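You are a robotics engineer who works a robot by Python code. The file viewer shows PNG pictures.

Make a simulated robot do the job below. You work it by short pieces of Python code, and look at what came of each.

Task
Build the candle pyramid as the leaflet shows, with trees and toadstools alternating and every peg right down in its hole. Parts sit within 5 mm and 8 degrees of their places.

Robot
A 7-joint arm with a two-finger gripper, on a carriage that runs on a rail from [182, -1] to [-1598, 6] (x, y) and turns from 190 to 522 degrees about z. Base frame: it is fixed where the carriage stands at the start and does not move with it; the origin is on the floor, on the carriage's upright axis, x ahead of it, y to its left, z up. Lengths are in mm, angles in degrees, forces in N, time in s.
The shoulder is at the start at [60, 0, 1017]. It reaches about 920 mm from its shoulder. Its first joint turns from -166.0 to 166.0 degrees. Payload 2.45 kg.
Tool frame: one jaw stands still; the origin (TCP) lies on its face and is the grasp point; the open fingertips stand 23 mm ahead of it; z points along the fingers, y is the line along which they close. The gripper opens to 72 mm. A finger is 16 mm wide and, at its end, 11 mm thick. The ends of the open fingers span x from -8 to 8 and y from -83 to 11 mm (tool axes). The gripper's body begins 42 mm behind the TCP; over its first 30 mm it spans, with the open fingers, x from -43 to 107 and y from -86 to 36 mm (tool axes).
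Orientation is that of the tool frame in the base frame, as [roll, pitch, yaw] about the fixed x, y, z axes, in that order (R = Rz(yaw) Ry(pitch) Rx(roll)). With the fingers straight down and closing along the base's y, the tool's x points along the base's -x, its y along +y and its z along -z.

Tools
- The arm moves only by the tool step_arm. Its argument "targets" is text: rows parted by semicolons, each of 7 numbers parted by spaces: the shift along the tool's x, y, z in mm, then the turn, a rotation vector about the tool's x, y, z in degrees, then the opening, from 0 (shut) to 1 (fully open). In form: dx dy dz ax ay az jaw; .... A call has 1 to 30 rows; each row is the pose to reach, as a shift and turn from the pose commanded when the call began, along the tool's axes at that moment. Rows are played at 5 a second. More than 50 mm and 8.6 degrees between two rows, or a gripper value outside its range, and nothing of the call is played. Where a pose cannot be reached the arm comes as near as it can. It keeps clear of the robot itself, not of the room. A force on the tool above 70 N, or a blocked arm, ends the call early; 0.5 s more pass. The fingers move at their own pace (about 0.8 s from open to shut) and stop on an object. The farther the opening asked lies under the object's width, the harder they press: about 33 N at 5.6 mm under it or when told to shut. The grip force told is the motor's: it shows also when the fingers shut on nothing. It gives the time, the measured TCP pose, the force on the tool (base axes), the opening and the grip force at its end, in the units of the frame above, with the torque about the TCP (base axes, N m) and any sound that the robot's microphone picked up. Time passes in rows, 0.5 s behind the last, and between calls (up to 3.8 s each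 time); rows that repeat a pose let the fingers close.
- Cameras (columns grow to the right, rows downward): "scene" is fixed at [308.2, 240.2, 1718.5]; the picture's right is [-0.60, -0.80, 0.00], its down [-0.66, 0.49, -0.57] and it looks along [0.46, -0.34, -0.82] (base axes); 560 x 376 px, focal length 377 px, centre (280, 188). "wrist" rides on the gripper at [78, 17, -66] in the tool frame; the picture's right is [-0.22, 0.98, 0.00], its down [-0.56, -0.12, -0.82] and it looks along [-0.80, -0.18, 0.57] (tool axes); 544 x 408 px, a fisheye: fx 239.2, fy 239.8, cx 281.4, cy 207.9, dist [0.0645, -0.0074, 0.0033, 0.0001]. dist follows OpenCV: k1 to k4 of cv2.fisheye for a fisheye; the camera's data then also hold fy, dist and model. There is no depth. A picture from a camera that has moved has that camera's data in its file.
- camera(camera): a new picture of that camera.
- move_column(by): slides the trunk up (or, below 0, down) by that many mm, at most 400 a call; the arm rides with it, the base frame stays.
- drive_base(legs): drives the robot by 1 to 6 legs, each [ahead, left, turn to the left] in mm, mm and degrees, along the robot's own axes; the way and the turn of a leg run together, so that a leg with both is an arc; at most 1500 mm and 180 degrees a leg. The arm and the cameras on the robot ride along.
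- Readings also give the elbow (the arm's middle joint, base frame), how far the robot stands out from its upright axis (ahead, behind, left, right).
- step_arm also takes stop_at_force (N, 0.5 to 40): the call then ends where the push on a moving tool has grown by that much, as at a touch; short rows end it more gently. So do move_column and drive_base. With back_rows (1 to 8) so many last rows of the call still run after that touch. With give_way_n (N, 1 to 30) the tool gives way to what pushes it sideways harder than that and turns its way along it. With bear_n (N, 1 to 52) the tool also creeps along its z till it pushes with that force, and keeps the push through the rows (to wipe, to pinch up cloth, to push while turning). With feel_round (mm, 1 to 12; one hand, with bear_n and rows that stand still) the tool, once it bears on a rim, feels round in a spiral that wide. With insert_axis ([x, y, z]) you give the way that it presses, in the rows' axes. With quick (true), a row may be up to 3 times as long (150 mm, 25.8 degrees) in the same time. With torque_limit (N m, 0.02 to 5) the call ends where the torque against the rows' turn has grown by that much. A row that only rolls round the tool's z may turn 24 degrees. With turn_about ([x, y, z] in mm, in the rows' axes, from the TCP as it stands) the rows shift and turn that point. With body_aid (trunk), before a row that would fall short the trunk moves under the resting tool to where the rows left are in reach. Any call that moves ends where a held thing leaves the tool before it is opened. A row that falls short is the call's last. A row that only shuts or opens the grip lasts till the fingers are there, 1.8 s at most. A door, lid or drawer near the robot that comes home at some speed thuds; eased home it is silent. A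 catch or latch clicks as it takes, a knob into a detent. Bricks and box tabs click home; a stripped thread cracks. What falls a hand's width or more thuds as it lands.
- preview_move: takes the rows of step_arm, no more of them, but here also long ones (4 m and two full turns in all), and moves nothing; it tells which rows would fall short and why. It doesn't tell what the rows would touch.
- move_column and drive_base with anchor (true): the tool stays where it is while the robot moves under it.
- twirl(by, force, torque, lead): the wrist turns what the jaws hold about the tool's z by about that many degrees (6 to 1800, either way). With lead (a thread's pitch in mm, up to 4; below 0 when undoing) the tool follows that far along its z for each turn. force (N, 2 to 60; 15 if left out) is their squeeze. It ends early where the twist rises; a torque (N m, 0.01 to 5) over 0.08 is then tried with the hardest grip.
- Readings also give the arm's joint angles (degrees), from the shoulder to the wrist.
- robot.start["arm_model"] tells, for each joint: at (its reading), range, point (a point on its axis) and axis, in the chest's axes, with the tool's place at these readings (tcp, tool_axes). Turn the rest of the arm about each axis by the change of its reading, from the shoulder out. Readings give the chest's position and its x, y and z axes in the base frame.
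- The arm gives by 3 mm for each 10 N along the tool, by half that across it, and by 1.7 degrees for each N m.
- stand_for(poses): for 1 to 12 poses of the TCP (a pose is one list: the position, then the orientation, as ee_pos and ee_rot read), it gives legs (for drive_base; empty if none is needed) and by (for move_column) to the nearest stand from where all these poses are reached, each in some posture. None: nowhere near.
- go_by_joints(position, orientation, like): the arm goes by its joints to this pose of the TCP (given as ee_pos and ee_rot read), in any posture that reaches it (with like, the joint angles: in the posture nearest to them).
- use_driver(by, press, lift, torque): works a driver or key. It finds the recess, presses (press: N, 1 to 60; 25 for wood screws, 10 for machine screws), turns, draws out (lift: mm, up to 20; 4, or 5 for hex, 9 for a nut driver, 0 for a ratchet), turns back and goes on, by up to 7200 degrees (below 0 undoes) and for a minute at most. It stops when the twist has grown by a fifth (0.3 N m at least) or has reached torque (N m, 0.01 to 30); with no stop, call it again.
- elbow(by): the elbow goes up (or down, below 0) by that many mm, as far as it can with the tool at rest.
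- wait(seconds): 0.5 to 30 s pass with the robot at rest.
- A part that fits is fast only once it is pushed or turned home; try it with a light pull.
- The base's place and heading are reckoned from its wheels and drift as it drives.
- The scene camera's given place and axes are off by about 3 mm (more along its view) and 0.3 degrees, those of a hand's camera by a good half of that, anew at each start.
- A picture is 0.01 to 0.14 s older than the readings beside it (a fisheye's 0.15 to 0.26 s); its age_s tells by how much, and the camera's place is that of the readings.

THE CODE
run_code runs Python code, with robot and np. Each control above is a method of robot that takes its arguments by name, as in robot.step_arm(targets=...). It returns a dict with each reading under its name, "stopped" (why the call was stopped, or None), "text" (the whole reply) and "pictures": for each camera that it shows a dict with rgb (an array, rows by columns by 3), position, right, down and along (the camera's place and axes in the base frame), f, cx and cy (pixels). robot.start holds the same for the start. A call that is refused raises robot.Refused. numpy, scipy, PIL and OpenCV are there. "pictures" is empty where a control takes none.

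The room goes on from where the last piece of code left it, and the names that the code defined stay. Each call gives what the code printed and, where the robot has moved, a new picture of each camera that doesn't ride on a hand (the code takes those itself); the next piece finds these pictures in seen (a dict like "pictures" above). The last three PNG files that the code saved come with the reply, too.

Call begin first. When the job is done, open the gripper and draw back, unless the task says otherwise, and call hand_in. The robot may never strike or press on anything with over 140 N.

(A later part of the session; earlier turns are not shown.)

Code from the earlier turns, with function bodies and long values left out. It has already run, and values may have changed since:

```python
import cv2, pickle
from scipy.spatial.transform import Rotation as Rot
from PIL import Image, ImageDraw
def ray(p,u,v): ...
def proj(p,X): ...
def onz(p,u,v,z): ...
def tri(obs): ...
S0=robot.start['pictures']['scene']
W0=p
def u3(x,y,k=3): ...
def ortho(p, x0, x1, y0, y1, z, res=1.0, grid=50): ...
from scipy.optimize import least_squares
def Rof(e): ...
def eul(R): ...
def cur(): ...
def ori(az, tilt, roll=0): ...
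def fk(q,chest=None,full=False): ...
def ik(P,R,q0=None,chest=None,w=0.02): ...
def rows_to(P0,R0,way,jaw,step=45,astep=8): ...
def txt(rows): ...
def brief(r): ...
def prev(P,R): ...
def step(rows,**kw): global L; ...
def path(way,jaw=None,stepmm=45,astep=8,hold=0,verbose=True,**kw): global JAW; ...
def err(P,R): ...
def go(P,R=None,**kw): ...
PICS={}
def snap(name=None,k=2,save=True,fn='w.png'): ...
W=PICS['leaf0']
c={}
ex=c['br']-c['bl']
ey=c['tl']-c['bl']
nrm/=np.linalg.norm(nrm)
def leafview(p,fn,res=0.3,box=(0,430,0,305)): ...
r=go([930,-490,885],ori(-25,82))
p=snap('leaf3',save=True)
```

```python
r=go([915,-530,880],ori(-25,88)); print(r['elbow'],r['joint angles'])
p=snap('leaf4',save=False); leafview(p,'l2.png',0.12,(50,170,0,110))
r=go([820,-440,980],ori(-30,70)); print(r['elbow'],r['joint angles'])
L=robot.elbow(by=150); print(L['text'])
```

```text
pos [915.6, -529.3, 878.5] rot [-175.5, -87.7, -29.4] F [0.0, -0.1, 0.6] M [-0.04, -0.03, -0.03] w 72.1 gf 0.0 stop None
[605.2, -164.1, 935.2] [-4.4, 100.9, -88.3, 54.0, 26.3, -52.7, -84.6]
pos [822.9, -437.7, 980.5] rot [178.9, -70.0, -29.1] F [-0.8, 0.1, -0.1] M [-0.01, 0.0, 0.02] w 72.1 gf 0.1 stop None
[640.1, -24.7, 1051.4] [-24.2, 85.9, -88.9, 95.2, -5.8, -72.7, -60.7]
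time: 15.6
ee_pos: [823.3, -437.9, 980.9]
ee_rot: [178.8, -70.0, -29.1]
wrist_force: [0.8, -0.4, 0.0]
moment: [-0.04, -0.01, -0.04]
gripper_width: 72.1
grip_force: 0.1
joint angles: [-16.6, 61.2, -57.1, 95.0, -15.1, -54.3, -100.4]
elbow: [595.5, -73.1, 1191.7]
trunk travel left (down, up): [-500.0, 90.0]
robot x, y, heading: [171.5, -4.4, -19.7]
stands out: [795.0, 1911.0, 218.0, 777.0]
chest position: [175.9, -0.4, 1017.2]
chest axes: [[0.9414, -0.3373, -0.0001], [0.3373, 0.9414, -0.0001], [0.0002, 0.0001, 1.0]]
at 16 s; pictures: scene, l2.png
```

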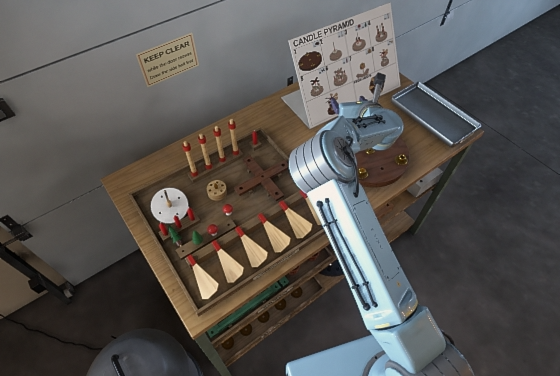

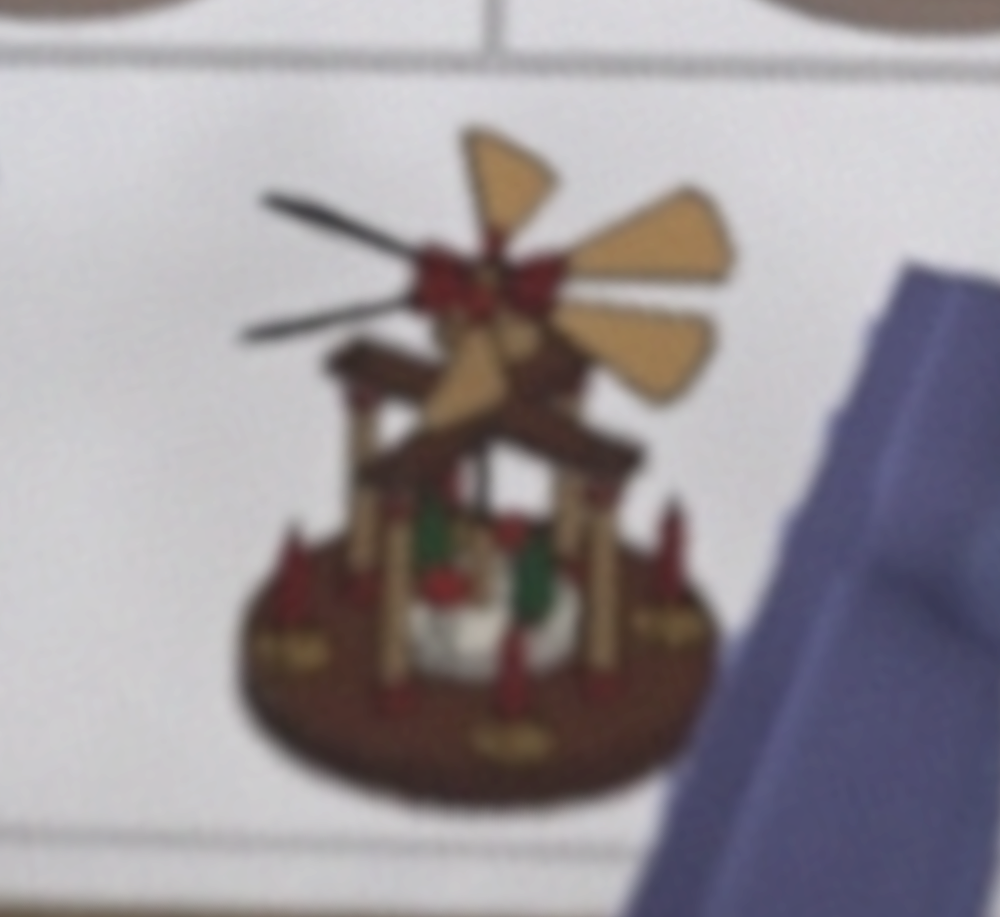

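```python
r=go([735,-450,880],ori(-35,35)); print(r['elbow'],r['joint angles'])
p=snap('b0')
ortho(p,620,940,-640,-320,772,0.33,20).save('o.png')
```

```text
pos [734.9, -450.9, 880.4] rot [-179.7, -34.9, -34.8] F [-0.6, -0.3, -0.3] M [-0.04, 0.02, -0.03] w 72.1 gf 0.0 stop None
[581.1, -121.2, 1197.9] [-8.4, 60.0, -50.7, 93.8, -69.1, -44.6, -67.8]
at 17 s; pictures: scene, w.png, o.png
```

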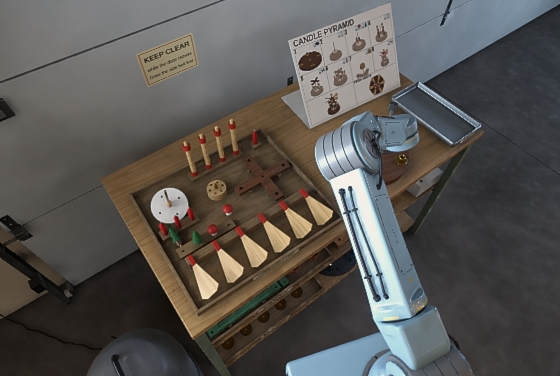

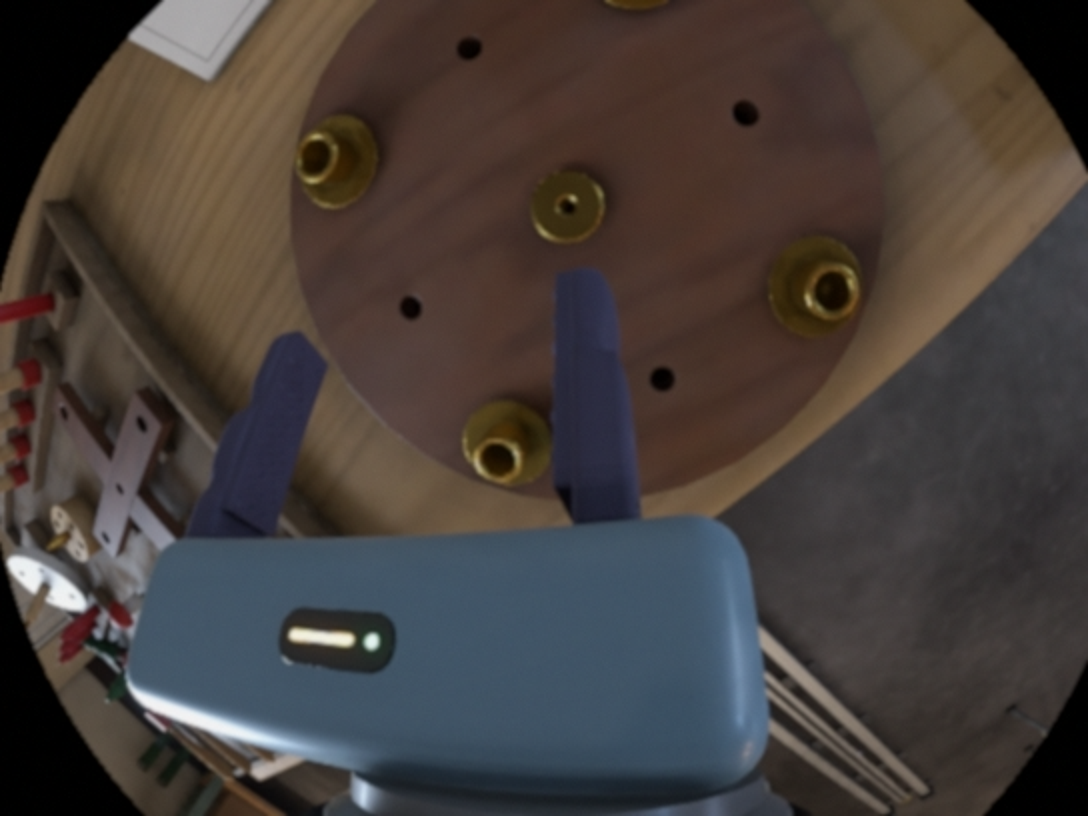

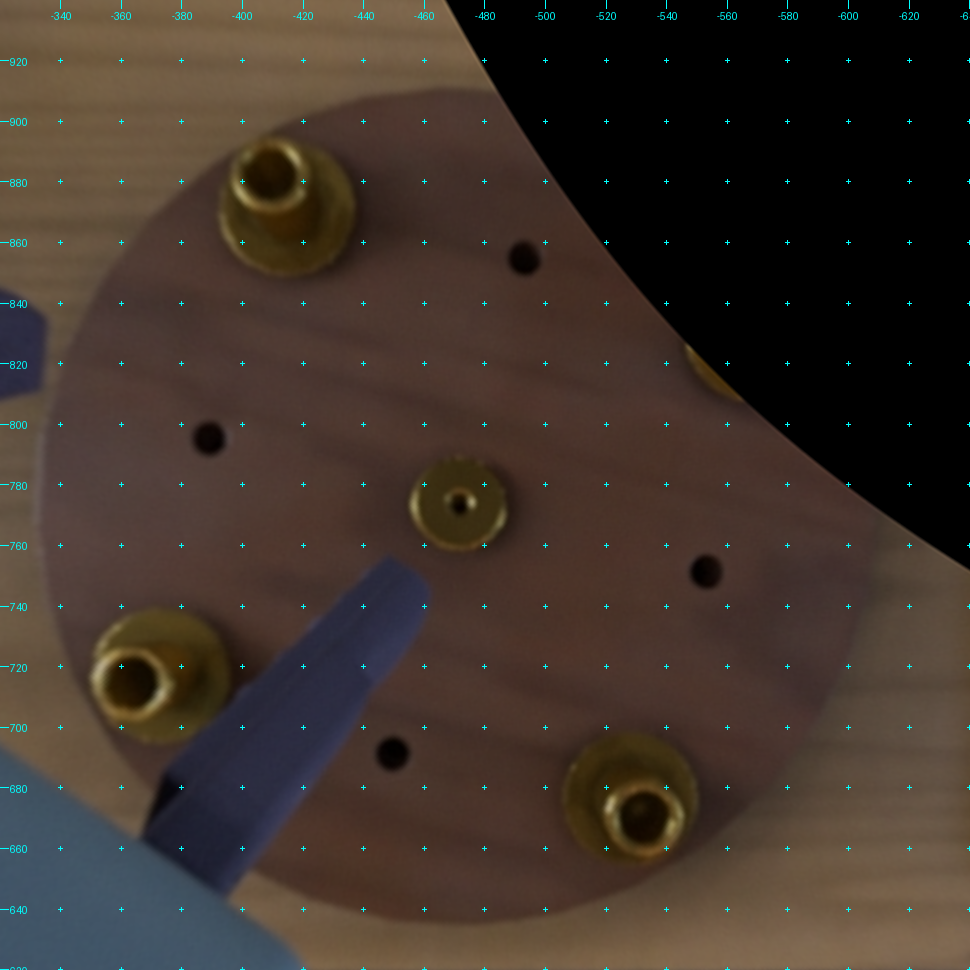

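```python
views=[([760,-470,900],ori(-35,45)),([800,-440,890],ori(-60,45)),([740,-520,890],ori(-10,40)),([700,-420,860],ori(-35,65)),([780,-490,850],ori(-35,40)),([770,-400,880],ori(-80,35)),([760,-460,950],ori(-35,30))]
for i,(P,R) in enumerate(views):
    t=prev(P,R)
    if 'every' not in t: print(i,t); continue
    r=go(P,R,verbose=False); L=robot.wait(seconds=0.5); print(i,r['elbow'],r['joint angles'],err(P,R))
    snap('b%d'%(i+1),save=False)
def sheet(names,fn='sheet.png',cols=3):
    ims=[PICS[n]['rgb'] for n in names]
    while len(ims)%cols: ims.append(np.zeros_like(ims[0]))
    Image.fromarray(np.vstack([np.hstack(ims[i:i+cols]) for i in range(0,len(ims),cols)])).save(fn)
sheet([n for n in PICS if n[0]=='b'])
```

```text
0 [585.3, -126.3, 1194.1] [-7.8, 60.6, -50.4, 92.2, -53.8, -42.5, -80.2] (array([ 0.2, -0.4,  0.5]), array([0.17, 0.25, 0.1 ]))
1 [607.7, -69.3, 1169.9] [-17.0, 64.7, -52.2, 85.6, -92.7, -18.4, -27.7] (array([ 1.5, -0.3,  0.4]), array([-0.14, -0.16,  0.07]))
2 [539.9, -224.1, 1185.9] [10.5, 61.0, -38.3, 77.3, -73.0, -58.8, -83.4] (array([-2.8,  0.9, -1.5]), array([0.39, 0.03, 0.02]))
3 [569.1, -149.0, 1208.6] [-2.2, 57.2, -33.7, 116.1, 2.7, -68.0, -127.9] (array([2.8, 1.3, 1.7]), array([-0.2 ,  0.02, -0.16]))
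4 [526.0, -239.5, 1204.9] [15.6, 57.6, -10.7, 81.4, -90.9, -12.5, -81.2] (array([-1.6, -1.2, -0.4]), array([-0.13,  0.21,  0.11]))
5 [618.7, -21.4, 1142.4] [-24.8, 69.6, -63.4, 86.3, -113.8, -37.4, 24.5] (array([ 0.2, -0.8, -0.1]), array([ 0.03, -0.16, -0.29]))
6 [543.5, -149.2, 1247.8] [-1.3, 51.2, -39.0, 82.4, -108.8, -40.6, -37.9] (array([-0.2,  0.1, -1. ]), array([ 0.08, -0.18,  0.1 ]))
at 31 s; pictures: scene, sheet.png
```

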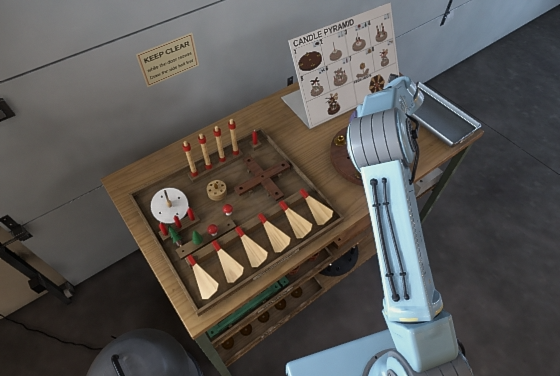

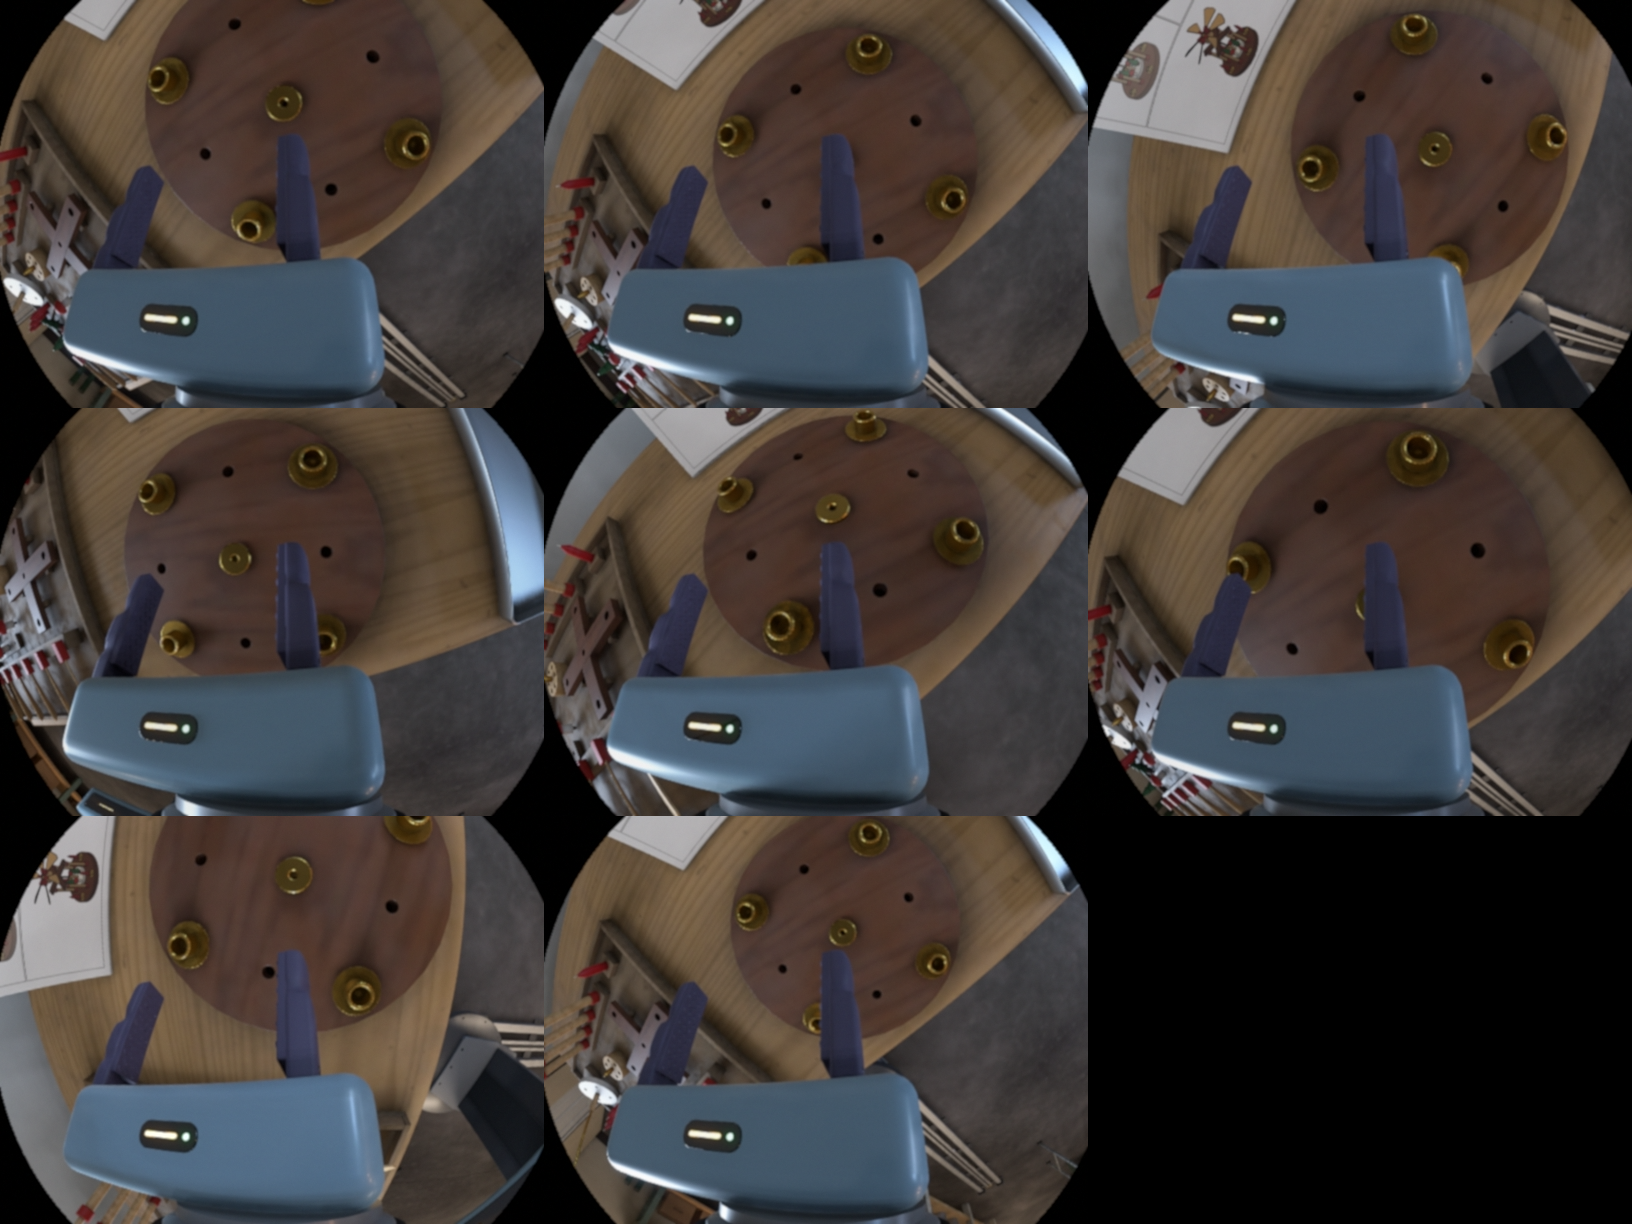

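```python
def camR(p): return np.stack([p['right'],p['down'],p['along']],1)
P_,R_=cur(); p=PICS['b7']
MR=R_.T@camR(p); MT=R_.T@(p['position']-P_); print(MR,MT)
R_s=Rof(robot.start['ee_rot']); print(R_s.T@camR(W0),R_s.T@(W0['position']-np.array(robot.start['ee_pos'])))
def blob(p,X,z=None,rad=9,res=0.2,dark=True):
    # centre of a dark disc near X in the plane z; returns pixel + world
    X=np.array(X,float)
    for it in range(3):
        a=np.arange(-rad,rad+res/2,res);A,B=np.meshgrid(a,a,indexing='ij')
        Q=np.stack([X[0]+A,X[1]+B,np.full_like(A,X[2])],-1)
        uv=proj(p,Q).astype(np.float32)
        g=cv2.remap(p['rgb'].astype(np.float32).sum(2),uv[...,0],uv[...,1],cv2.INTER_LINEAR)
        rr=np.hypot(A,B); bg=np.median(g[(rr>rad*.85)&(rr<rad)]); lo=np.percentile(g[rr<rad],5)
        w=np.clip((bg-(bg-lo)*0.3-g)/((bg-lo)*0.4),0,1)*(rr<rad)
        X=X+np.array([(w*A).sum()/w.sum(),(w*B).sum()/w.sum(),0])
    return proj(p,X),X,2*np.sqrt(w.sum()*res*res/np.pi),lo/bg
H0=np.array([[855,-493,772],[795,-389,772],[691,-450,772],[751,-553,772.]])
OBS=[]
for n in ['b%d'%i for i in range(8)]:
    p=PICS[n]
    for j,h in enumerate(H0):
        uv,X,d,cn=blob(p,h)
        ok=cn<0.35 and 9<d<12
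        print(n,j,X,round(d,1),round(cn,2),ok)
        if ok: OBS.append((n,j,uv))
```

```text
[[-0.22 -0.56 -0.8 ]
 [ 0.98 -0.13 -0.18]
 [ 0.   -0.82  0.58]] [ 78.47  17.17 -67.06]
[[-0.22 -0.56 -0.8 ]
 [ 0.98 -0.12 -0.18]
 [ 0.   -0.82  0.57]] [ 78.   18.1 -67.6]
b0 0 [ 854.69 -492.76  772.  ] 10.5 0.07 True
b0 1 [ 795.41 -388.85  772.  ] 10.7 0.09 True
b0 2 [ 691.44 -449.44  772.  ] 10.7 0.02 True
b0 3 [ 751.36 -552.79  772.  ] 10.5 0.05 True
b1 0 [ 856.23 -494.33  772.  ] 10.5 0.1 True
b1 1 [ 796.61 -390.74  772.  ] 10.6 0.08 True
b1 2 [ 692.93 -450.68  772.  ] 10.4 0.04 True
b1 3 [ 752.52 -554.19  772.  ] 10.3 0.04 True
b2 0 [ 851.64 -498.37  772.  ] 10.4 0.05 True
b2 1 [ 793.52 -386.37  772.  ] 9.0 0.9 False
b2 2 [ 688.39 -454.66  772.  ] 10.5 0.05 True
b2 3 [ 747.85 -558.32  772.  ] 10.4 0.08 True
b3 0 [ 855.36 -488.32  772.  ] 10.7 0.08 True
b3 1 [ 795.34 -384.01  772.  ] 10.5 0.06 True
b3 2 [ 691.39 -444.59  772.  ] 10.6 0.04 True
b3 3 [ 751.24 -548.53  772.  ] 10.2 0.02 True
b4 0 [ 866.36 -500.36  772.  ] 9.8 0.17 True
b4 1 [ 805.09 -394.92  772.  ] 10.6 0.08 True
b4 2 [ 698.98 -456.33  772.  ] 10.8 0.03 True
b4 3 [ 760.17 -561.52  772.  ] 10.1 0.16 True
b5 0 [ 853.7  -491.54  772.  ] 11.1 0.04 True
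b5 1 [ 792.75 -385.16  772.  ] 11.0 0.05 True
b5 2 [ 688.53 -442.02  772.  ] 8.4 0.99 False
b5 3 [ 747.54 -552.86  772.  ] 10.9 0.02 True
b6 0 [ 853.36 -501.57  772.  ] 10.2 0.1 True
b6 1 [ 793.56 -397.81  772.  ] 10.5 0.03 True
b6 2 [ 689.65 -457.68  772.  ] 10.5 0.03 True
code15:15: RuntimeWarning: invalid value encountered in divide
  w=np.clip((bg-(bg-lo)*0.3-g)/((bg-lo)*0.4),0,1)*(rr<rad)
code15:17: RuntimeWarning: invalid value encountered in scalar divide
  return proj(p,X),X,2*np.sqrt(w.sum()*res*res/np.pi),lo/bg
b6 3 [ nan  nan 772.] nan nan False
b7 0 [ 853.78 -494.87  772.  ] 10.0 0.05 True
b7 1 [ 795.28 -392.79  772.  ] 10.2 0.09 True
b7 2 [ 693.16 -451.74  772.  ] 10.0 0.06 True
b7 3 [ 751.71 -553.76  772.  ] 9.8 0.06 True
at 31 s; pictures: none, as the robot has not moved
```

```python
def adj(p,m):
    q=dict(p); C=camR(p)
    q['position']=p['position']+C@m[:3]
    C2=C@Rot.from_rotvec(np.radians(m[3:6])).as_matrix()
    q['right'],q['down'],q['along']=C2.T
    return q
def fit(usem,prior=True):
    def f(x):
        m=x[:6]*usem;H=x[6:].reshape(-1,3)
        res=[(proj(adj(PICS[n],m),H[j])-uv) for n,j,uv in OBS]
        return np.r_[np.ravel(res),x[:3]*(0.3 if prior else 1e-3),x[3:6]*(2 if prior else 1e-3)]
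    s=least_squares(f,np.r_[np.zeros(6),H0.ravel()])
    print(s.x[:6],'\n',s.x[6:].reshape(-1,3),np.sqrt(np.mean(s.fun[:-6]**2)))
    return s
s=fit(0);s=fit(1);s=fit(1,False)
for (n,j,uv),e in zip(OBS,s.fun[:-6].reshape(-1,2)): print(n,j,e)
```

```text
[0. 0. 0. 0. 0. 0.] 
 [[ 846.39 -493.57  790.62]
 [ 791.72 -398.36  790.42]
 [ 696.46 -453.53  789.88]
 [ 751.6  -548.62  789.31]] 1.2983295412400593
[ 1.8   1.01 -1.72 -0.97  0.16  0.33] 
 [[ 844.16 -492.86  785.44]
 [ 788.   -396.04  788.97]
 [ 691.15 -451.72  788.98]
 [ 746.43 -548.97  786.28]] 0.6798852744194047
[ 2.01 -0.71 -3.37 -1.58  0.19  0.36] 
 [[ 844.11 -493.06  784.93]
 [ 787.63 -396.01  789.69]
 [ 690.59 -451.93  790.25]
 [ 746.04 -549.49  786.2 ]] 0.646751807800202
b0 0 [-0.   -1.89]
b0 1 [ 0.04 -1.08]
b0 2 [ 0.29 -0.79]
b0 3 [ 1.19 -1.14]
b1 0 [0.51 0.74]
b1 1 [0.59 0.59]
b1 2 [0.18 0.26]
b1 3 [0.34 0.87]
b2 0 [-0.76 -0.18]
b2 2 [-0.38 -0.51]
b2 3 [-0.54 -0.65]
b3 0 [0.13 0.46]
b3 1 [-0.35  0.27]
b3 2 [-0.16 -0.26]
b3 3 [-0.27  0.37]
b4 0 [-0.11 -0.09]
b4 1 [-1.15 -0.34]
b4 2 [-0.65  0.14]
b4 3 [0.72 0.07]
b5 0 [0.71 0.59]
b5 1 [ 1.08 -0.82]
b5 3 [-1.6   0.05]
b6 0 [-0.15  0.64]
b6 1 [0.03 0.54]
b6 2 [ 1.01 -0.01]
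b7 0 [-0.42  0.48]
b7 1 [0.   0.82]
b7 2 [-0.15  0.53]
b7 3 [-0.08  0.58]
at 31 s; pictures: none, as the robot has not moved
```

```python
def look(name,P,R,save=False):
    global L
    t=prev(P,R)
    if 'every' not in t: print(name,t); return None
    r=go(P,R,verbose=False); L=robot.wait(seconds=0.5); print(name,r['elbow'],r['joint angles'],err(P,R),r['stopped'] or '')
    return snap(name,save=save)
look('t0',[760,-250,1000],ori(-20,45))
look('t1',[820,-130,980],ori(-5,45))
look('t2',[780,60,1020],ori(5,45))
for i in range(3): Image.fromarray(PICS['t%d'%i]['rgb']).resize((1088,816),Image.BICUBIC).save('t%d.png'%i)
```

```text
t0 [462.5, -52.6, 1349.6] [-16.8, 30.0, -28.0, 115.3, -54.9, -19.8, -111.6] (array([-0.5, -1.2,  1.3]), array([-0.13,  0.05,  0.26])) 
t1 [484.8, -12.3, 1339.9] [-24.9, 33.5, -23.2, 111.5, -54.9, -20.7, -113.6] (array([0.1, 1.7, 1.5]), array([-0.08, -0.09, -0.27])) 
t2 [416.4, 67.6, 1373.0] [-50.6, 25.1, -27.1, 118.2, -45.1, -10.8, -121.2] (array([-0.8,  1. ,  0. ]), array([0.06, 0.11, 0.17]))
at 37 s; pictures: scene, t0.png, t1.png, t2.png
```

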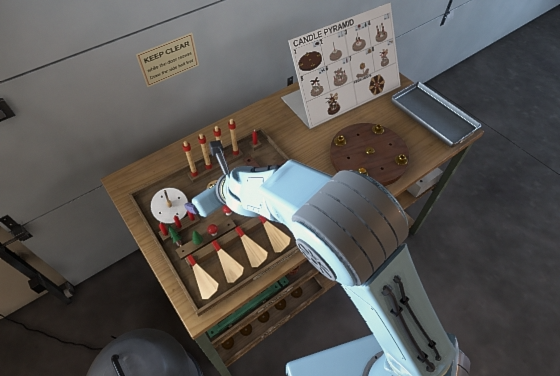

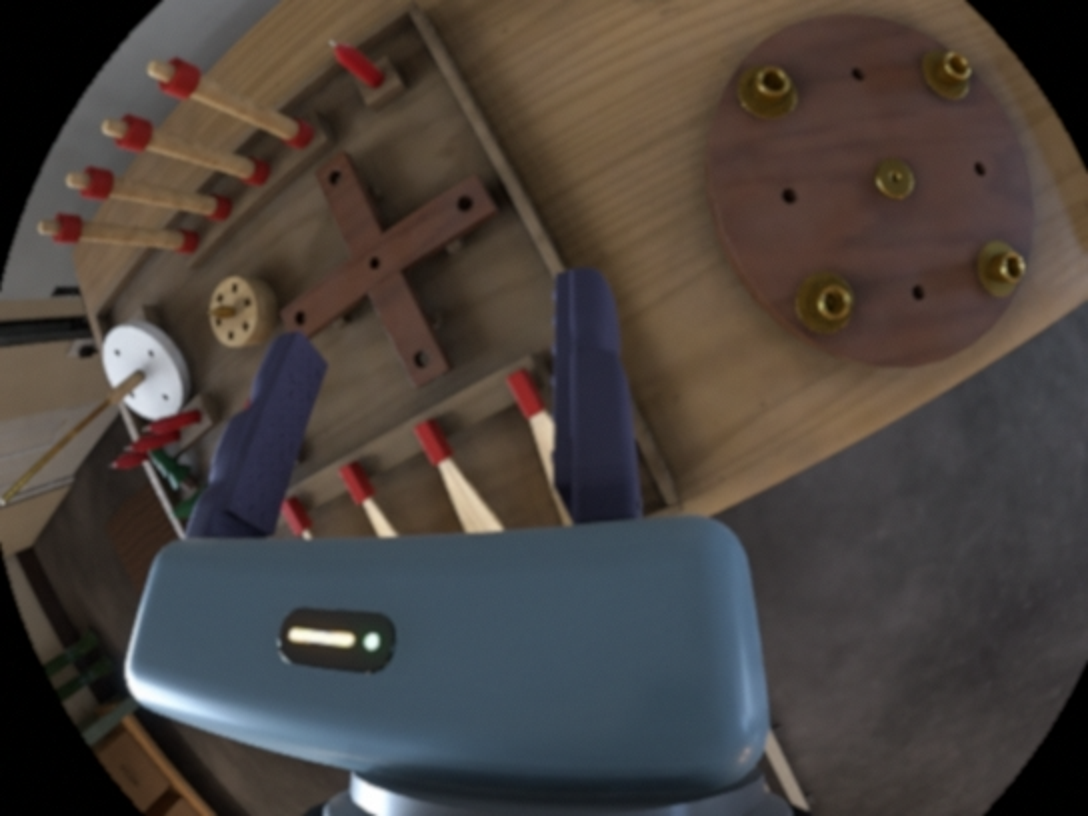

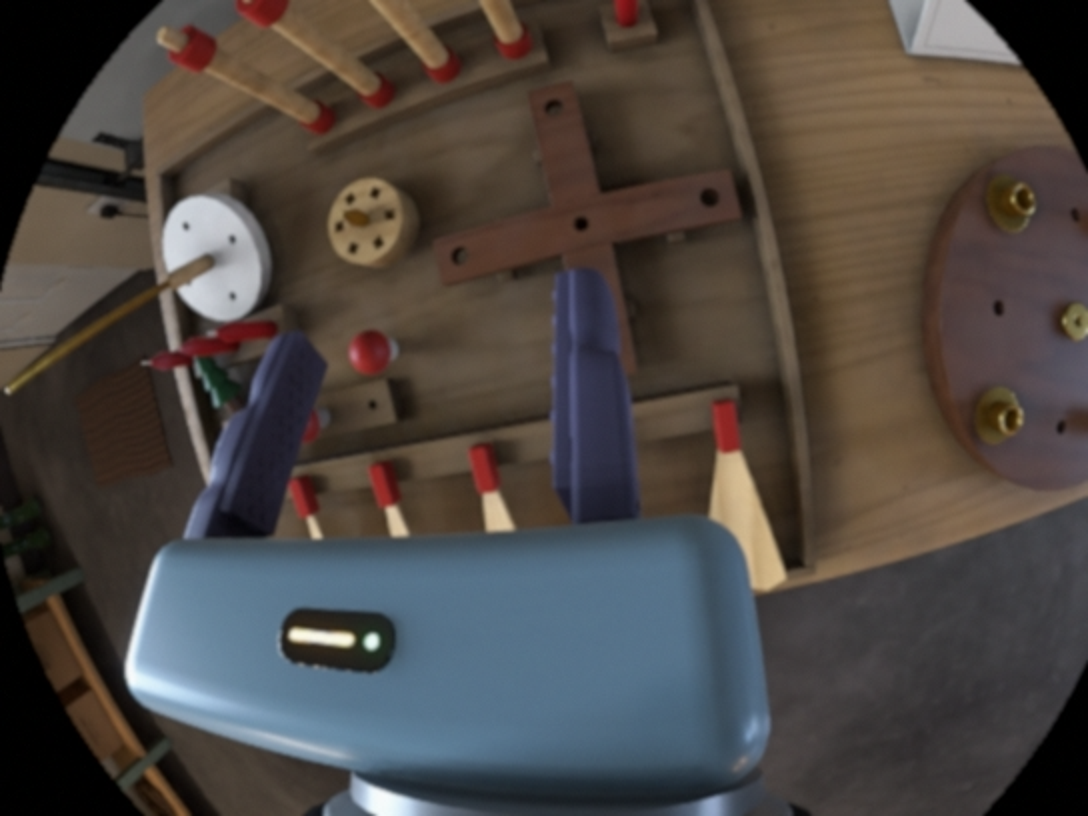

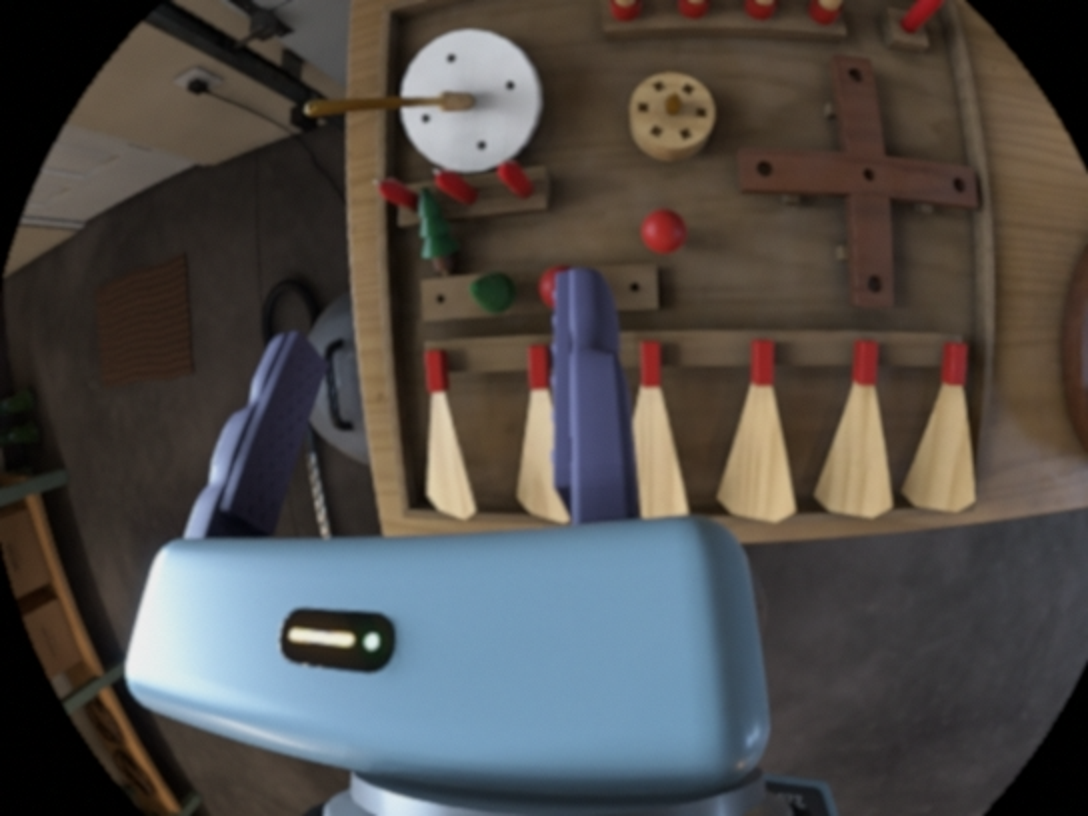

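```python
MADJ=np.array([1.0,0.5,-1.0,-0.6,0.1,0.2])
def T(*obs,k=2):
    o=[(adj(PICS[n],MADJ),*u3(u,v,k)) for n,u,v in obs]
    return tri(o)
for n,o in dict(
 shafttop=[('t0',2,500),('t1',7,391),('t2',308,108)],
 shaftfoot=[('t0',141,375),('t1',210,260),('t2',470,101)],
 dh1=[('t0',118,353),('t1',186,226),('t2',451,58)],
 dh2=[('t0',151,355),('t1',232,239),('t2',510,85)],
 dh3=[('t0',165,397),('t1',233,296),('t2',481,145)],
 crossc=[('t0',374,263),('t1',581,224),('t2',869,174)],
 cross1=[('t0',335,177),('t1',553,106),('t2',855,74)],
 cross2=[('t0',465,203),('t1',709,197),('t2',959,184)],
 cross3=[('t0',300,317),('t1',459,256),('t2',764,168)],
 hubtip=[('t0',215,314),('t1',346,216),('t2',674,102)],
 toad=[('t1',371,352),('t2',663,231)],
 rackhole=[('t1',373,405),('t2',634,287)],
 post0=[('t0',42,227),('t1',162,36)],
 blade5=[('t0',526,391),('t1',726,425),('t2',955,363)],
 traycorner=[('t0',675,505),('t1',812,570)],
 ).items(): print(n,T(*o))
```

```text
shafttop (array([884.55, 154.23, 975.33]), [1.79, 1.08, 1.24])
shaftfoot (array([957.47, 142.48, 808.72]), [1.71, 2.07, 1.33])
dh1 (array([989.3 , 151.85, 819.1 ]), [1.3, 1.53, 0.9])
dh2 (array([962.37, 112.5 , 810.86]), [1.55, 1.96, 0.75])
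dh3 (array([928.32, 140.66, 793.31]), [1.8, 1.82, 1.24])
crossc (array([ 888.93, -132.2 ,  797.81]), [0.48, 0.79, 0.66])
cross1 (array([ 966.93, -134.37,  795.8 ]), [0.39, 0.92, 0.71])
cross2 (array([ 886.9 , -209.68,  796.84]), [0.21, 0.59, 0.4])
cross3 (array([891.95, -54.63, 796.86]), [0.77, 0.55, 0.94])
hubtip (array([934.25,   4.76, 818.68]), [1.16, 2.0, 2.72])
toad (array([849.38,  18.97, 802.03]), [0.78, 0.78])
rackhole (array([814.65,  40.7 , 783.03]), [0.73, 0.73])
post0 (array([1022.54,   20.8 ,  939.05]), [0.57, 0.57])
blade5 (array([ 756.66, -187.92,  812.23]), [0.18, 0.78, 0.79])
traycorner (array([ 640.31, -234.72,  794.89]), [0.05, 0.05])
at 37 s; pictures: none, as the robot has not moved
```

```python
look('t3',[760,70,900],ori(20,70))
look('t4',[770,170,890],ori(0,65))
look('t5',[810,-40,880],ori(30,75))
def big(names):
    for i,n in enumerate(names): Image.fromarray(PICS[n]['rgb'][:300]).resize((1632,900),Image.BICUBIC).save('t%d.png'%i)
big(['t3','t4','t5'])
```

```text
t3 [522.5, 125.4, 1261.3] [-49.6, 48.2, -30.0, 132.4, 6.8, -85.5, -131.9] (array([ 0.8, -2.5, -2. ]), array([ 0.07, -0.19,  0.1 ])) 
t4 [460.7, 227.4, 1248.2] [-70.7, 50.7, -31.2, 122.8, 33.9, -52.7, -145.3] (array([-1.7,  1. ,  3.1]), array([-0.29,  0.2 , -0.33])) 
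t5 [584.4, 19.2, 1218.6] [-29.4, 55.8, -30.6, 119.3, -9.9, -101.1, -123.6] (array([ 4.9, -1.9, -6.2]), array([ 0.24, -0.21,  0.29]))
at 42 s; pictures: scene, t0.png, t1.png, t2.png
```

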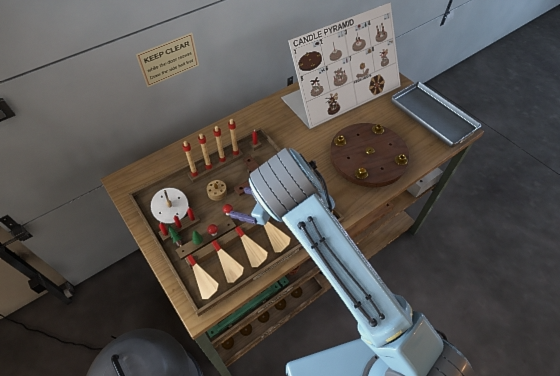

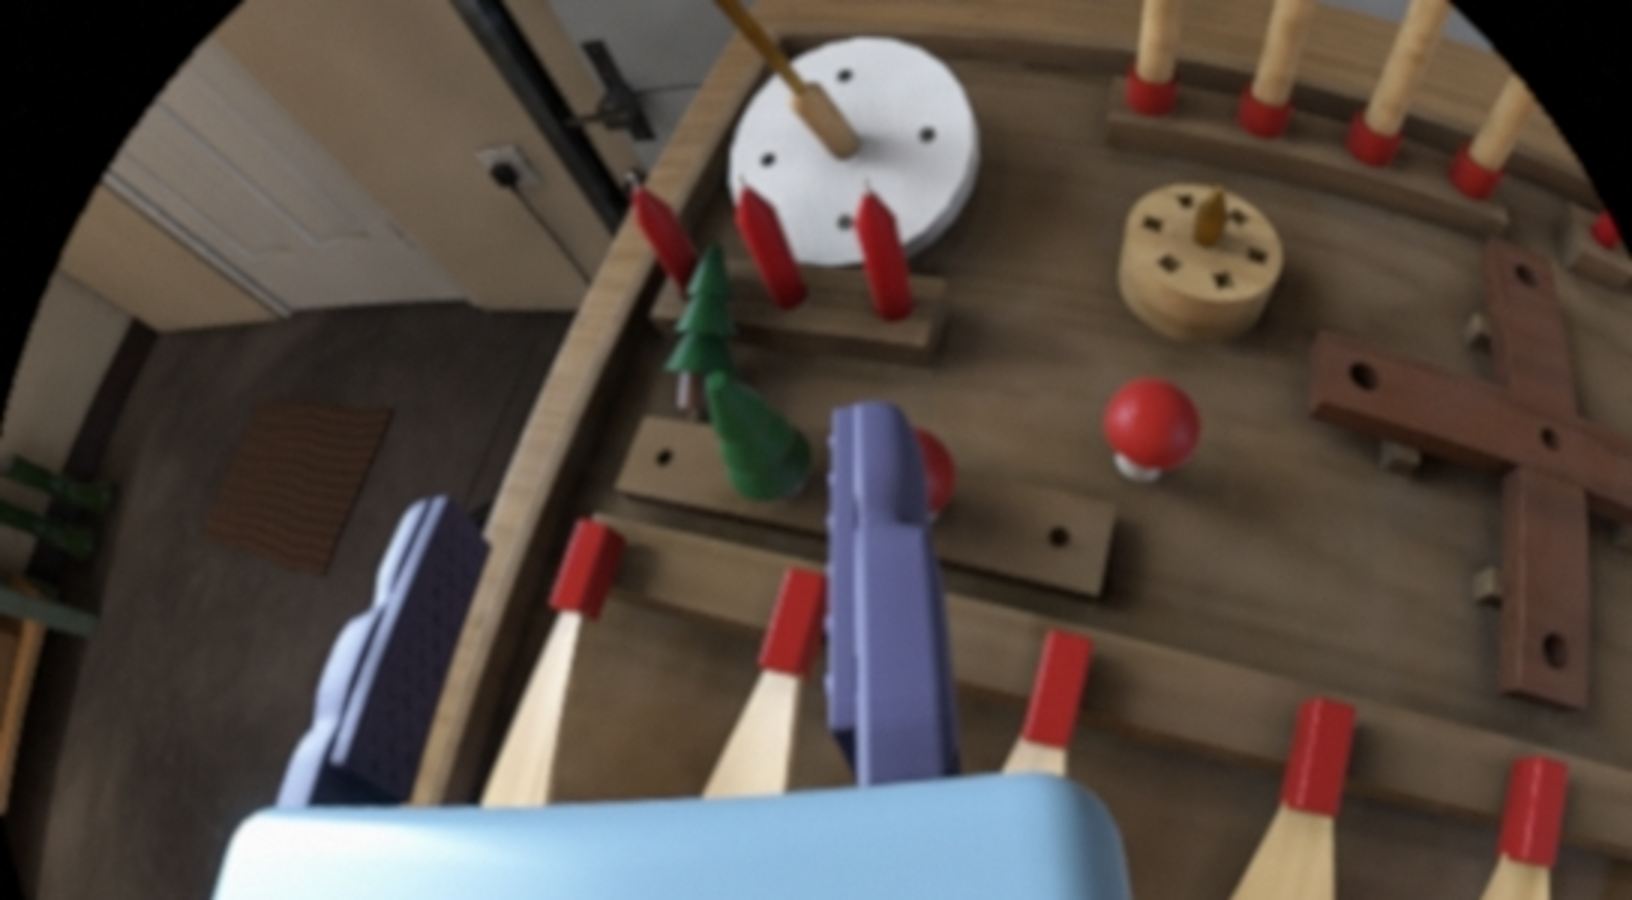

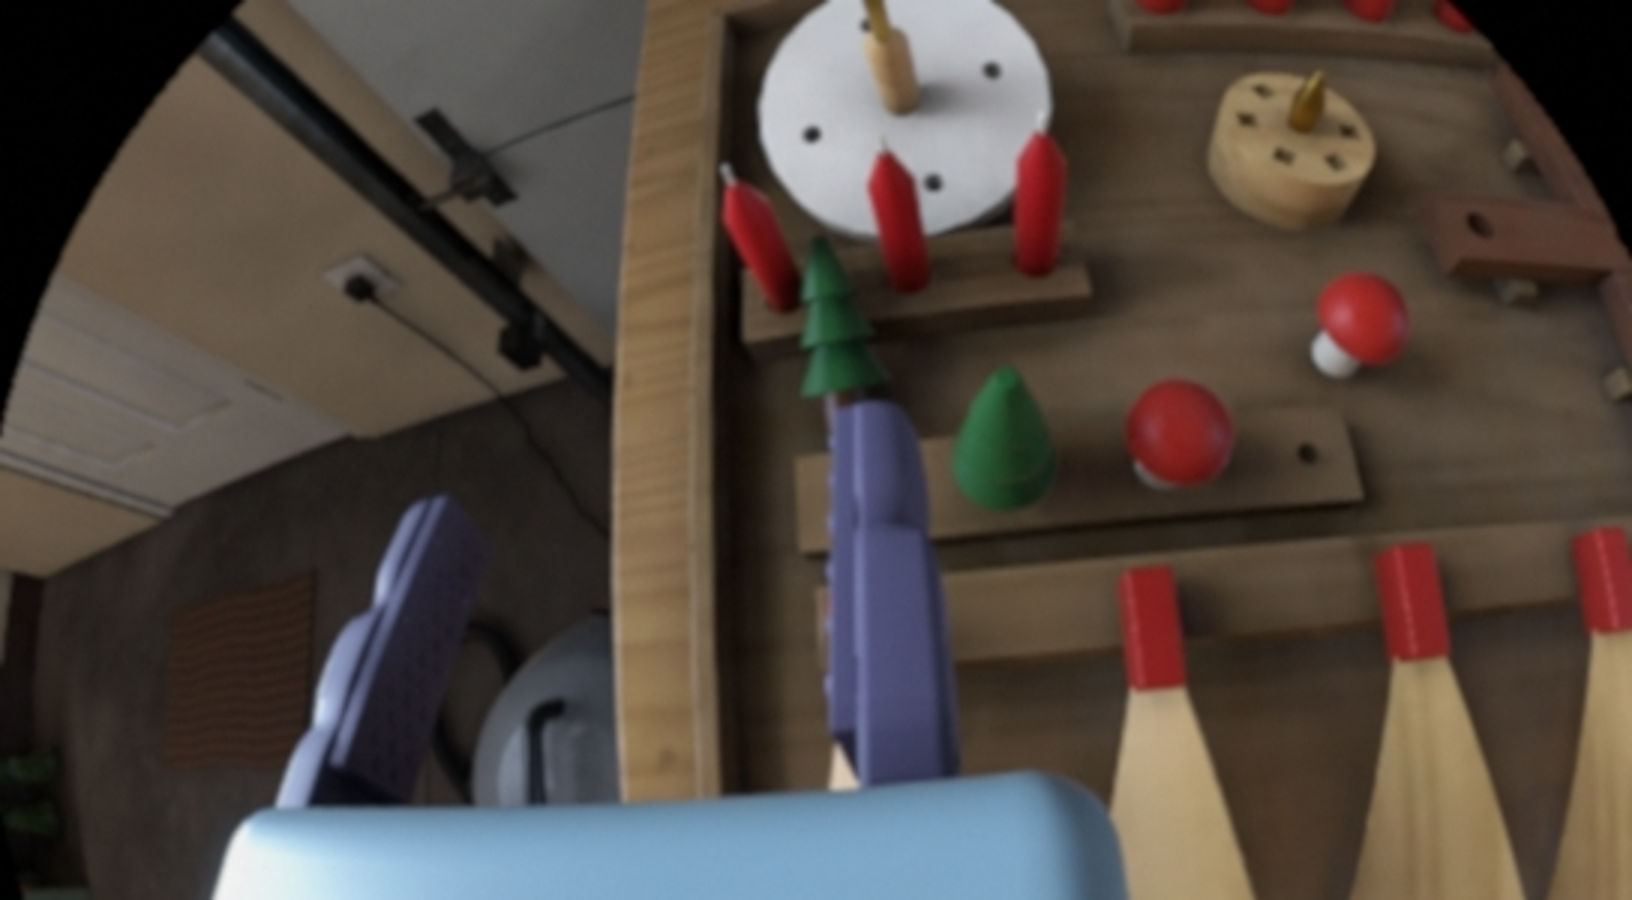

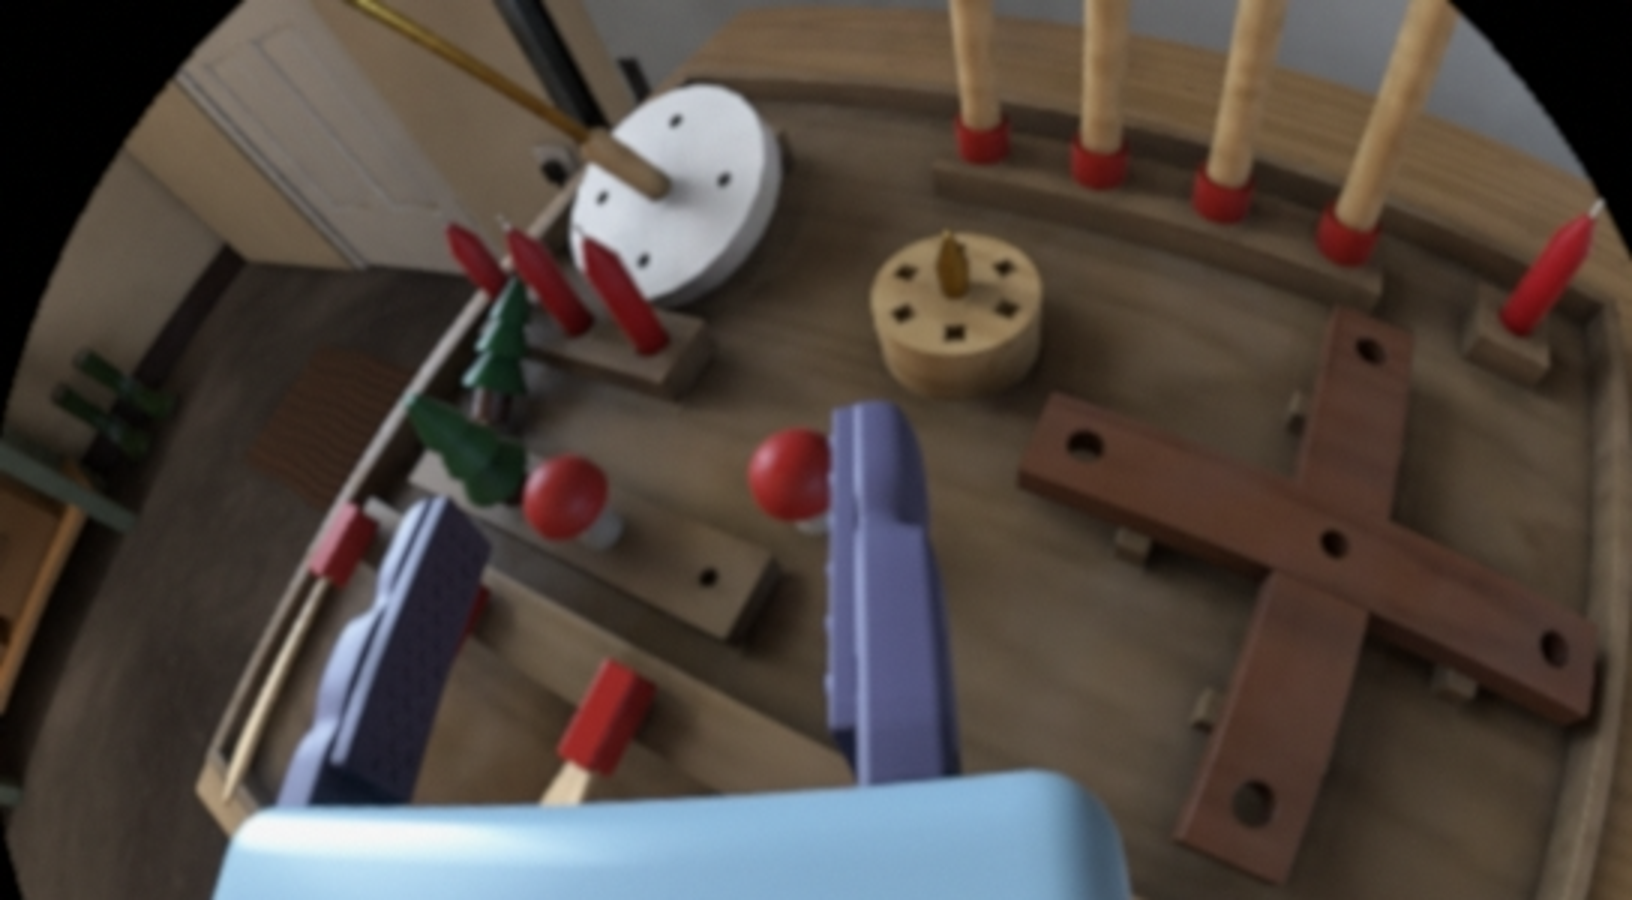

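```python
def snap(name=None,k=2,save=True,fn='w.png'):
    p=robot.camera(camera='wrist')['pictures']['wrist']
    p['P'],p['R']=cur(); p['q']=np.array(L['joint angles']); p['w']=L['gripper_width']; p['chest']=np.array(L['chest position'])
    if name: PICS[name]=p
    if save: Image.fromarray(p['rgb']).resize((544*k,408*k),Image.BICUBIC).save(fn)
    return p
def crop(p,box,k=6,fn='c.png',marks=(),lines=(),gain=1.0,ticks=10):
    x0,y0,x1,y1=[int(v) for v in box]
    im=Image.fromarray(np.clip(p['rgb'].astype(float)*gain,0,255).astype(np.uint8)).crop((x0,y0,x1,y1)).resize(((x1-x0)*k,(y1-y0)*k),Image.BICUBIC)
    d=ImageDraw.Draw(im)
    f=lambda u:((u[0]-x0+.5)*k-.5,(u[1]-y0+.5)*k-.5)
    for X in marks:
        a,b=f(proj(p,X)); d.line([(a-5,b),(a+5,b)],fill=(0,255,0)); d.line([(a,b-5),(a,b+5)],fill=(0,255,0))
    for Ln in lines:
        d.line([f(u) for u in proj(p,np.array(Ln))],fill=(255,255,0))
    if ticks:
        for x in range(-(-x0//ticks)*ticks,x1,ticks):
            a=f((x,0))[0]; d.line([(a,0),(a,6)],fill=(0,255,255)); d.text((a-8,7),str(x),fill=(0,255,255))
        for y in range(-(-y0//ticks)*ticks,y1,ticks):
            b=f((0,y))[1]; d.line([(0,b),(6,b)],fill=(0,255,255)); d.text((8,b-5),str(y),fill=(0,255,255))
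    if fn: im.save(fn)
    return im
p=snap('x',save=False); P_,R_=cur()
print(R_.T@camR(p),R_.T@(p['position']-P_))
def tl(p,pts): return p['P']+np.array(pts,float)@p['R'].T
ls=[tl(p,[[8,y,-30],[8,y,23],[-8,y,23],[-8,y,-30]]) for y in (0,11,-72,-83)]
crop(p,(80,110,340,280),6,lines=ls,marks=[P_],gain=1.3)
```

```text
[[-0.22 -0.56 -0.8 ]
 [ 0.98 -0.13 -0.18]
 [-0.   -0.82  0.57]] [ 77.    17.19 -66.7 ]
at 42 s; pictures: c.png
```

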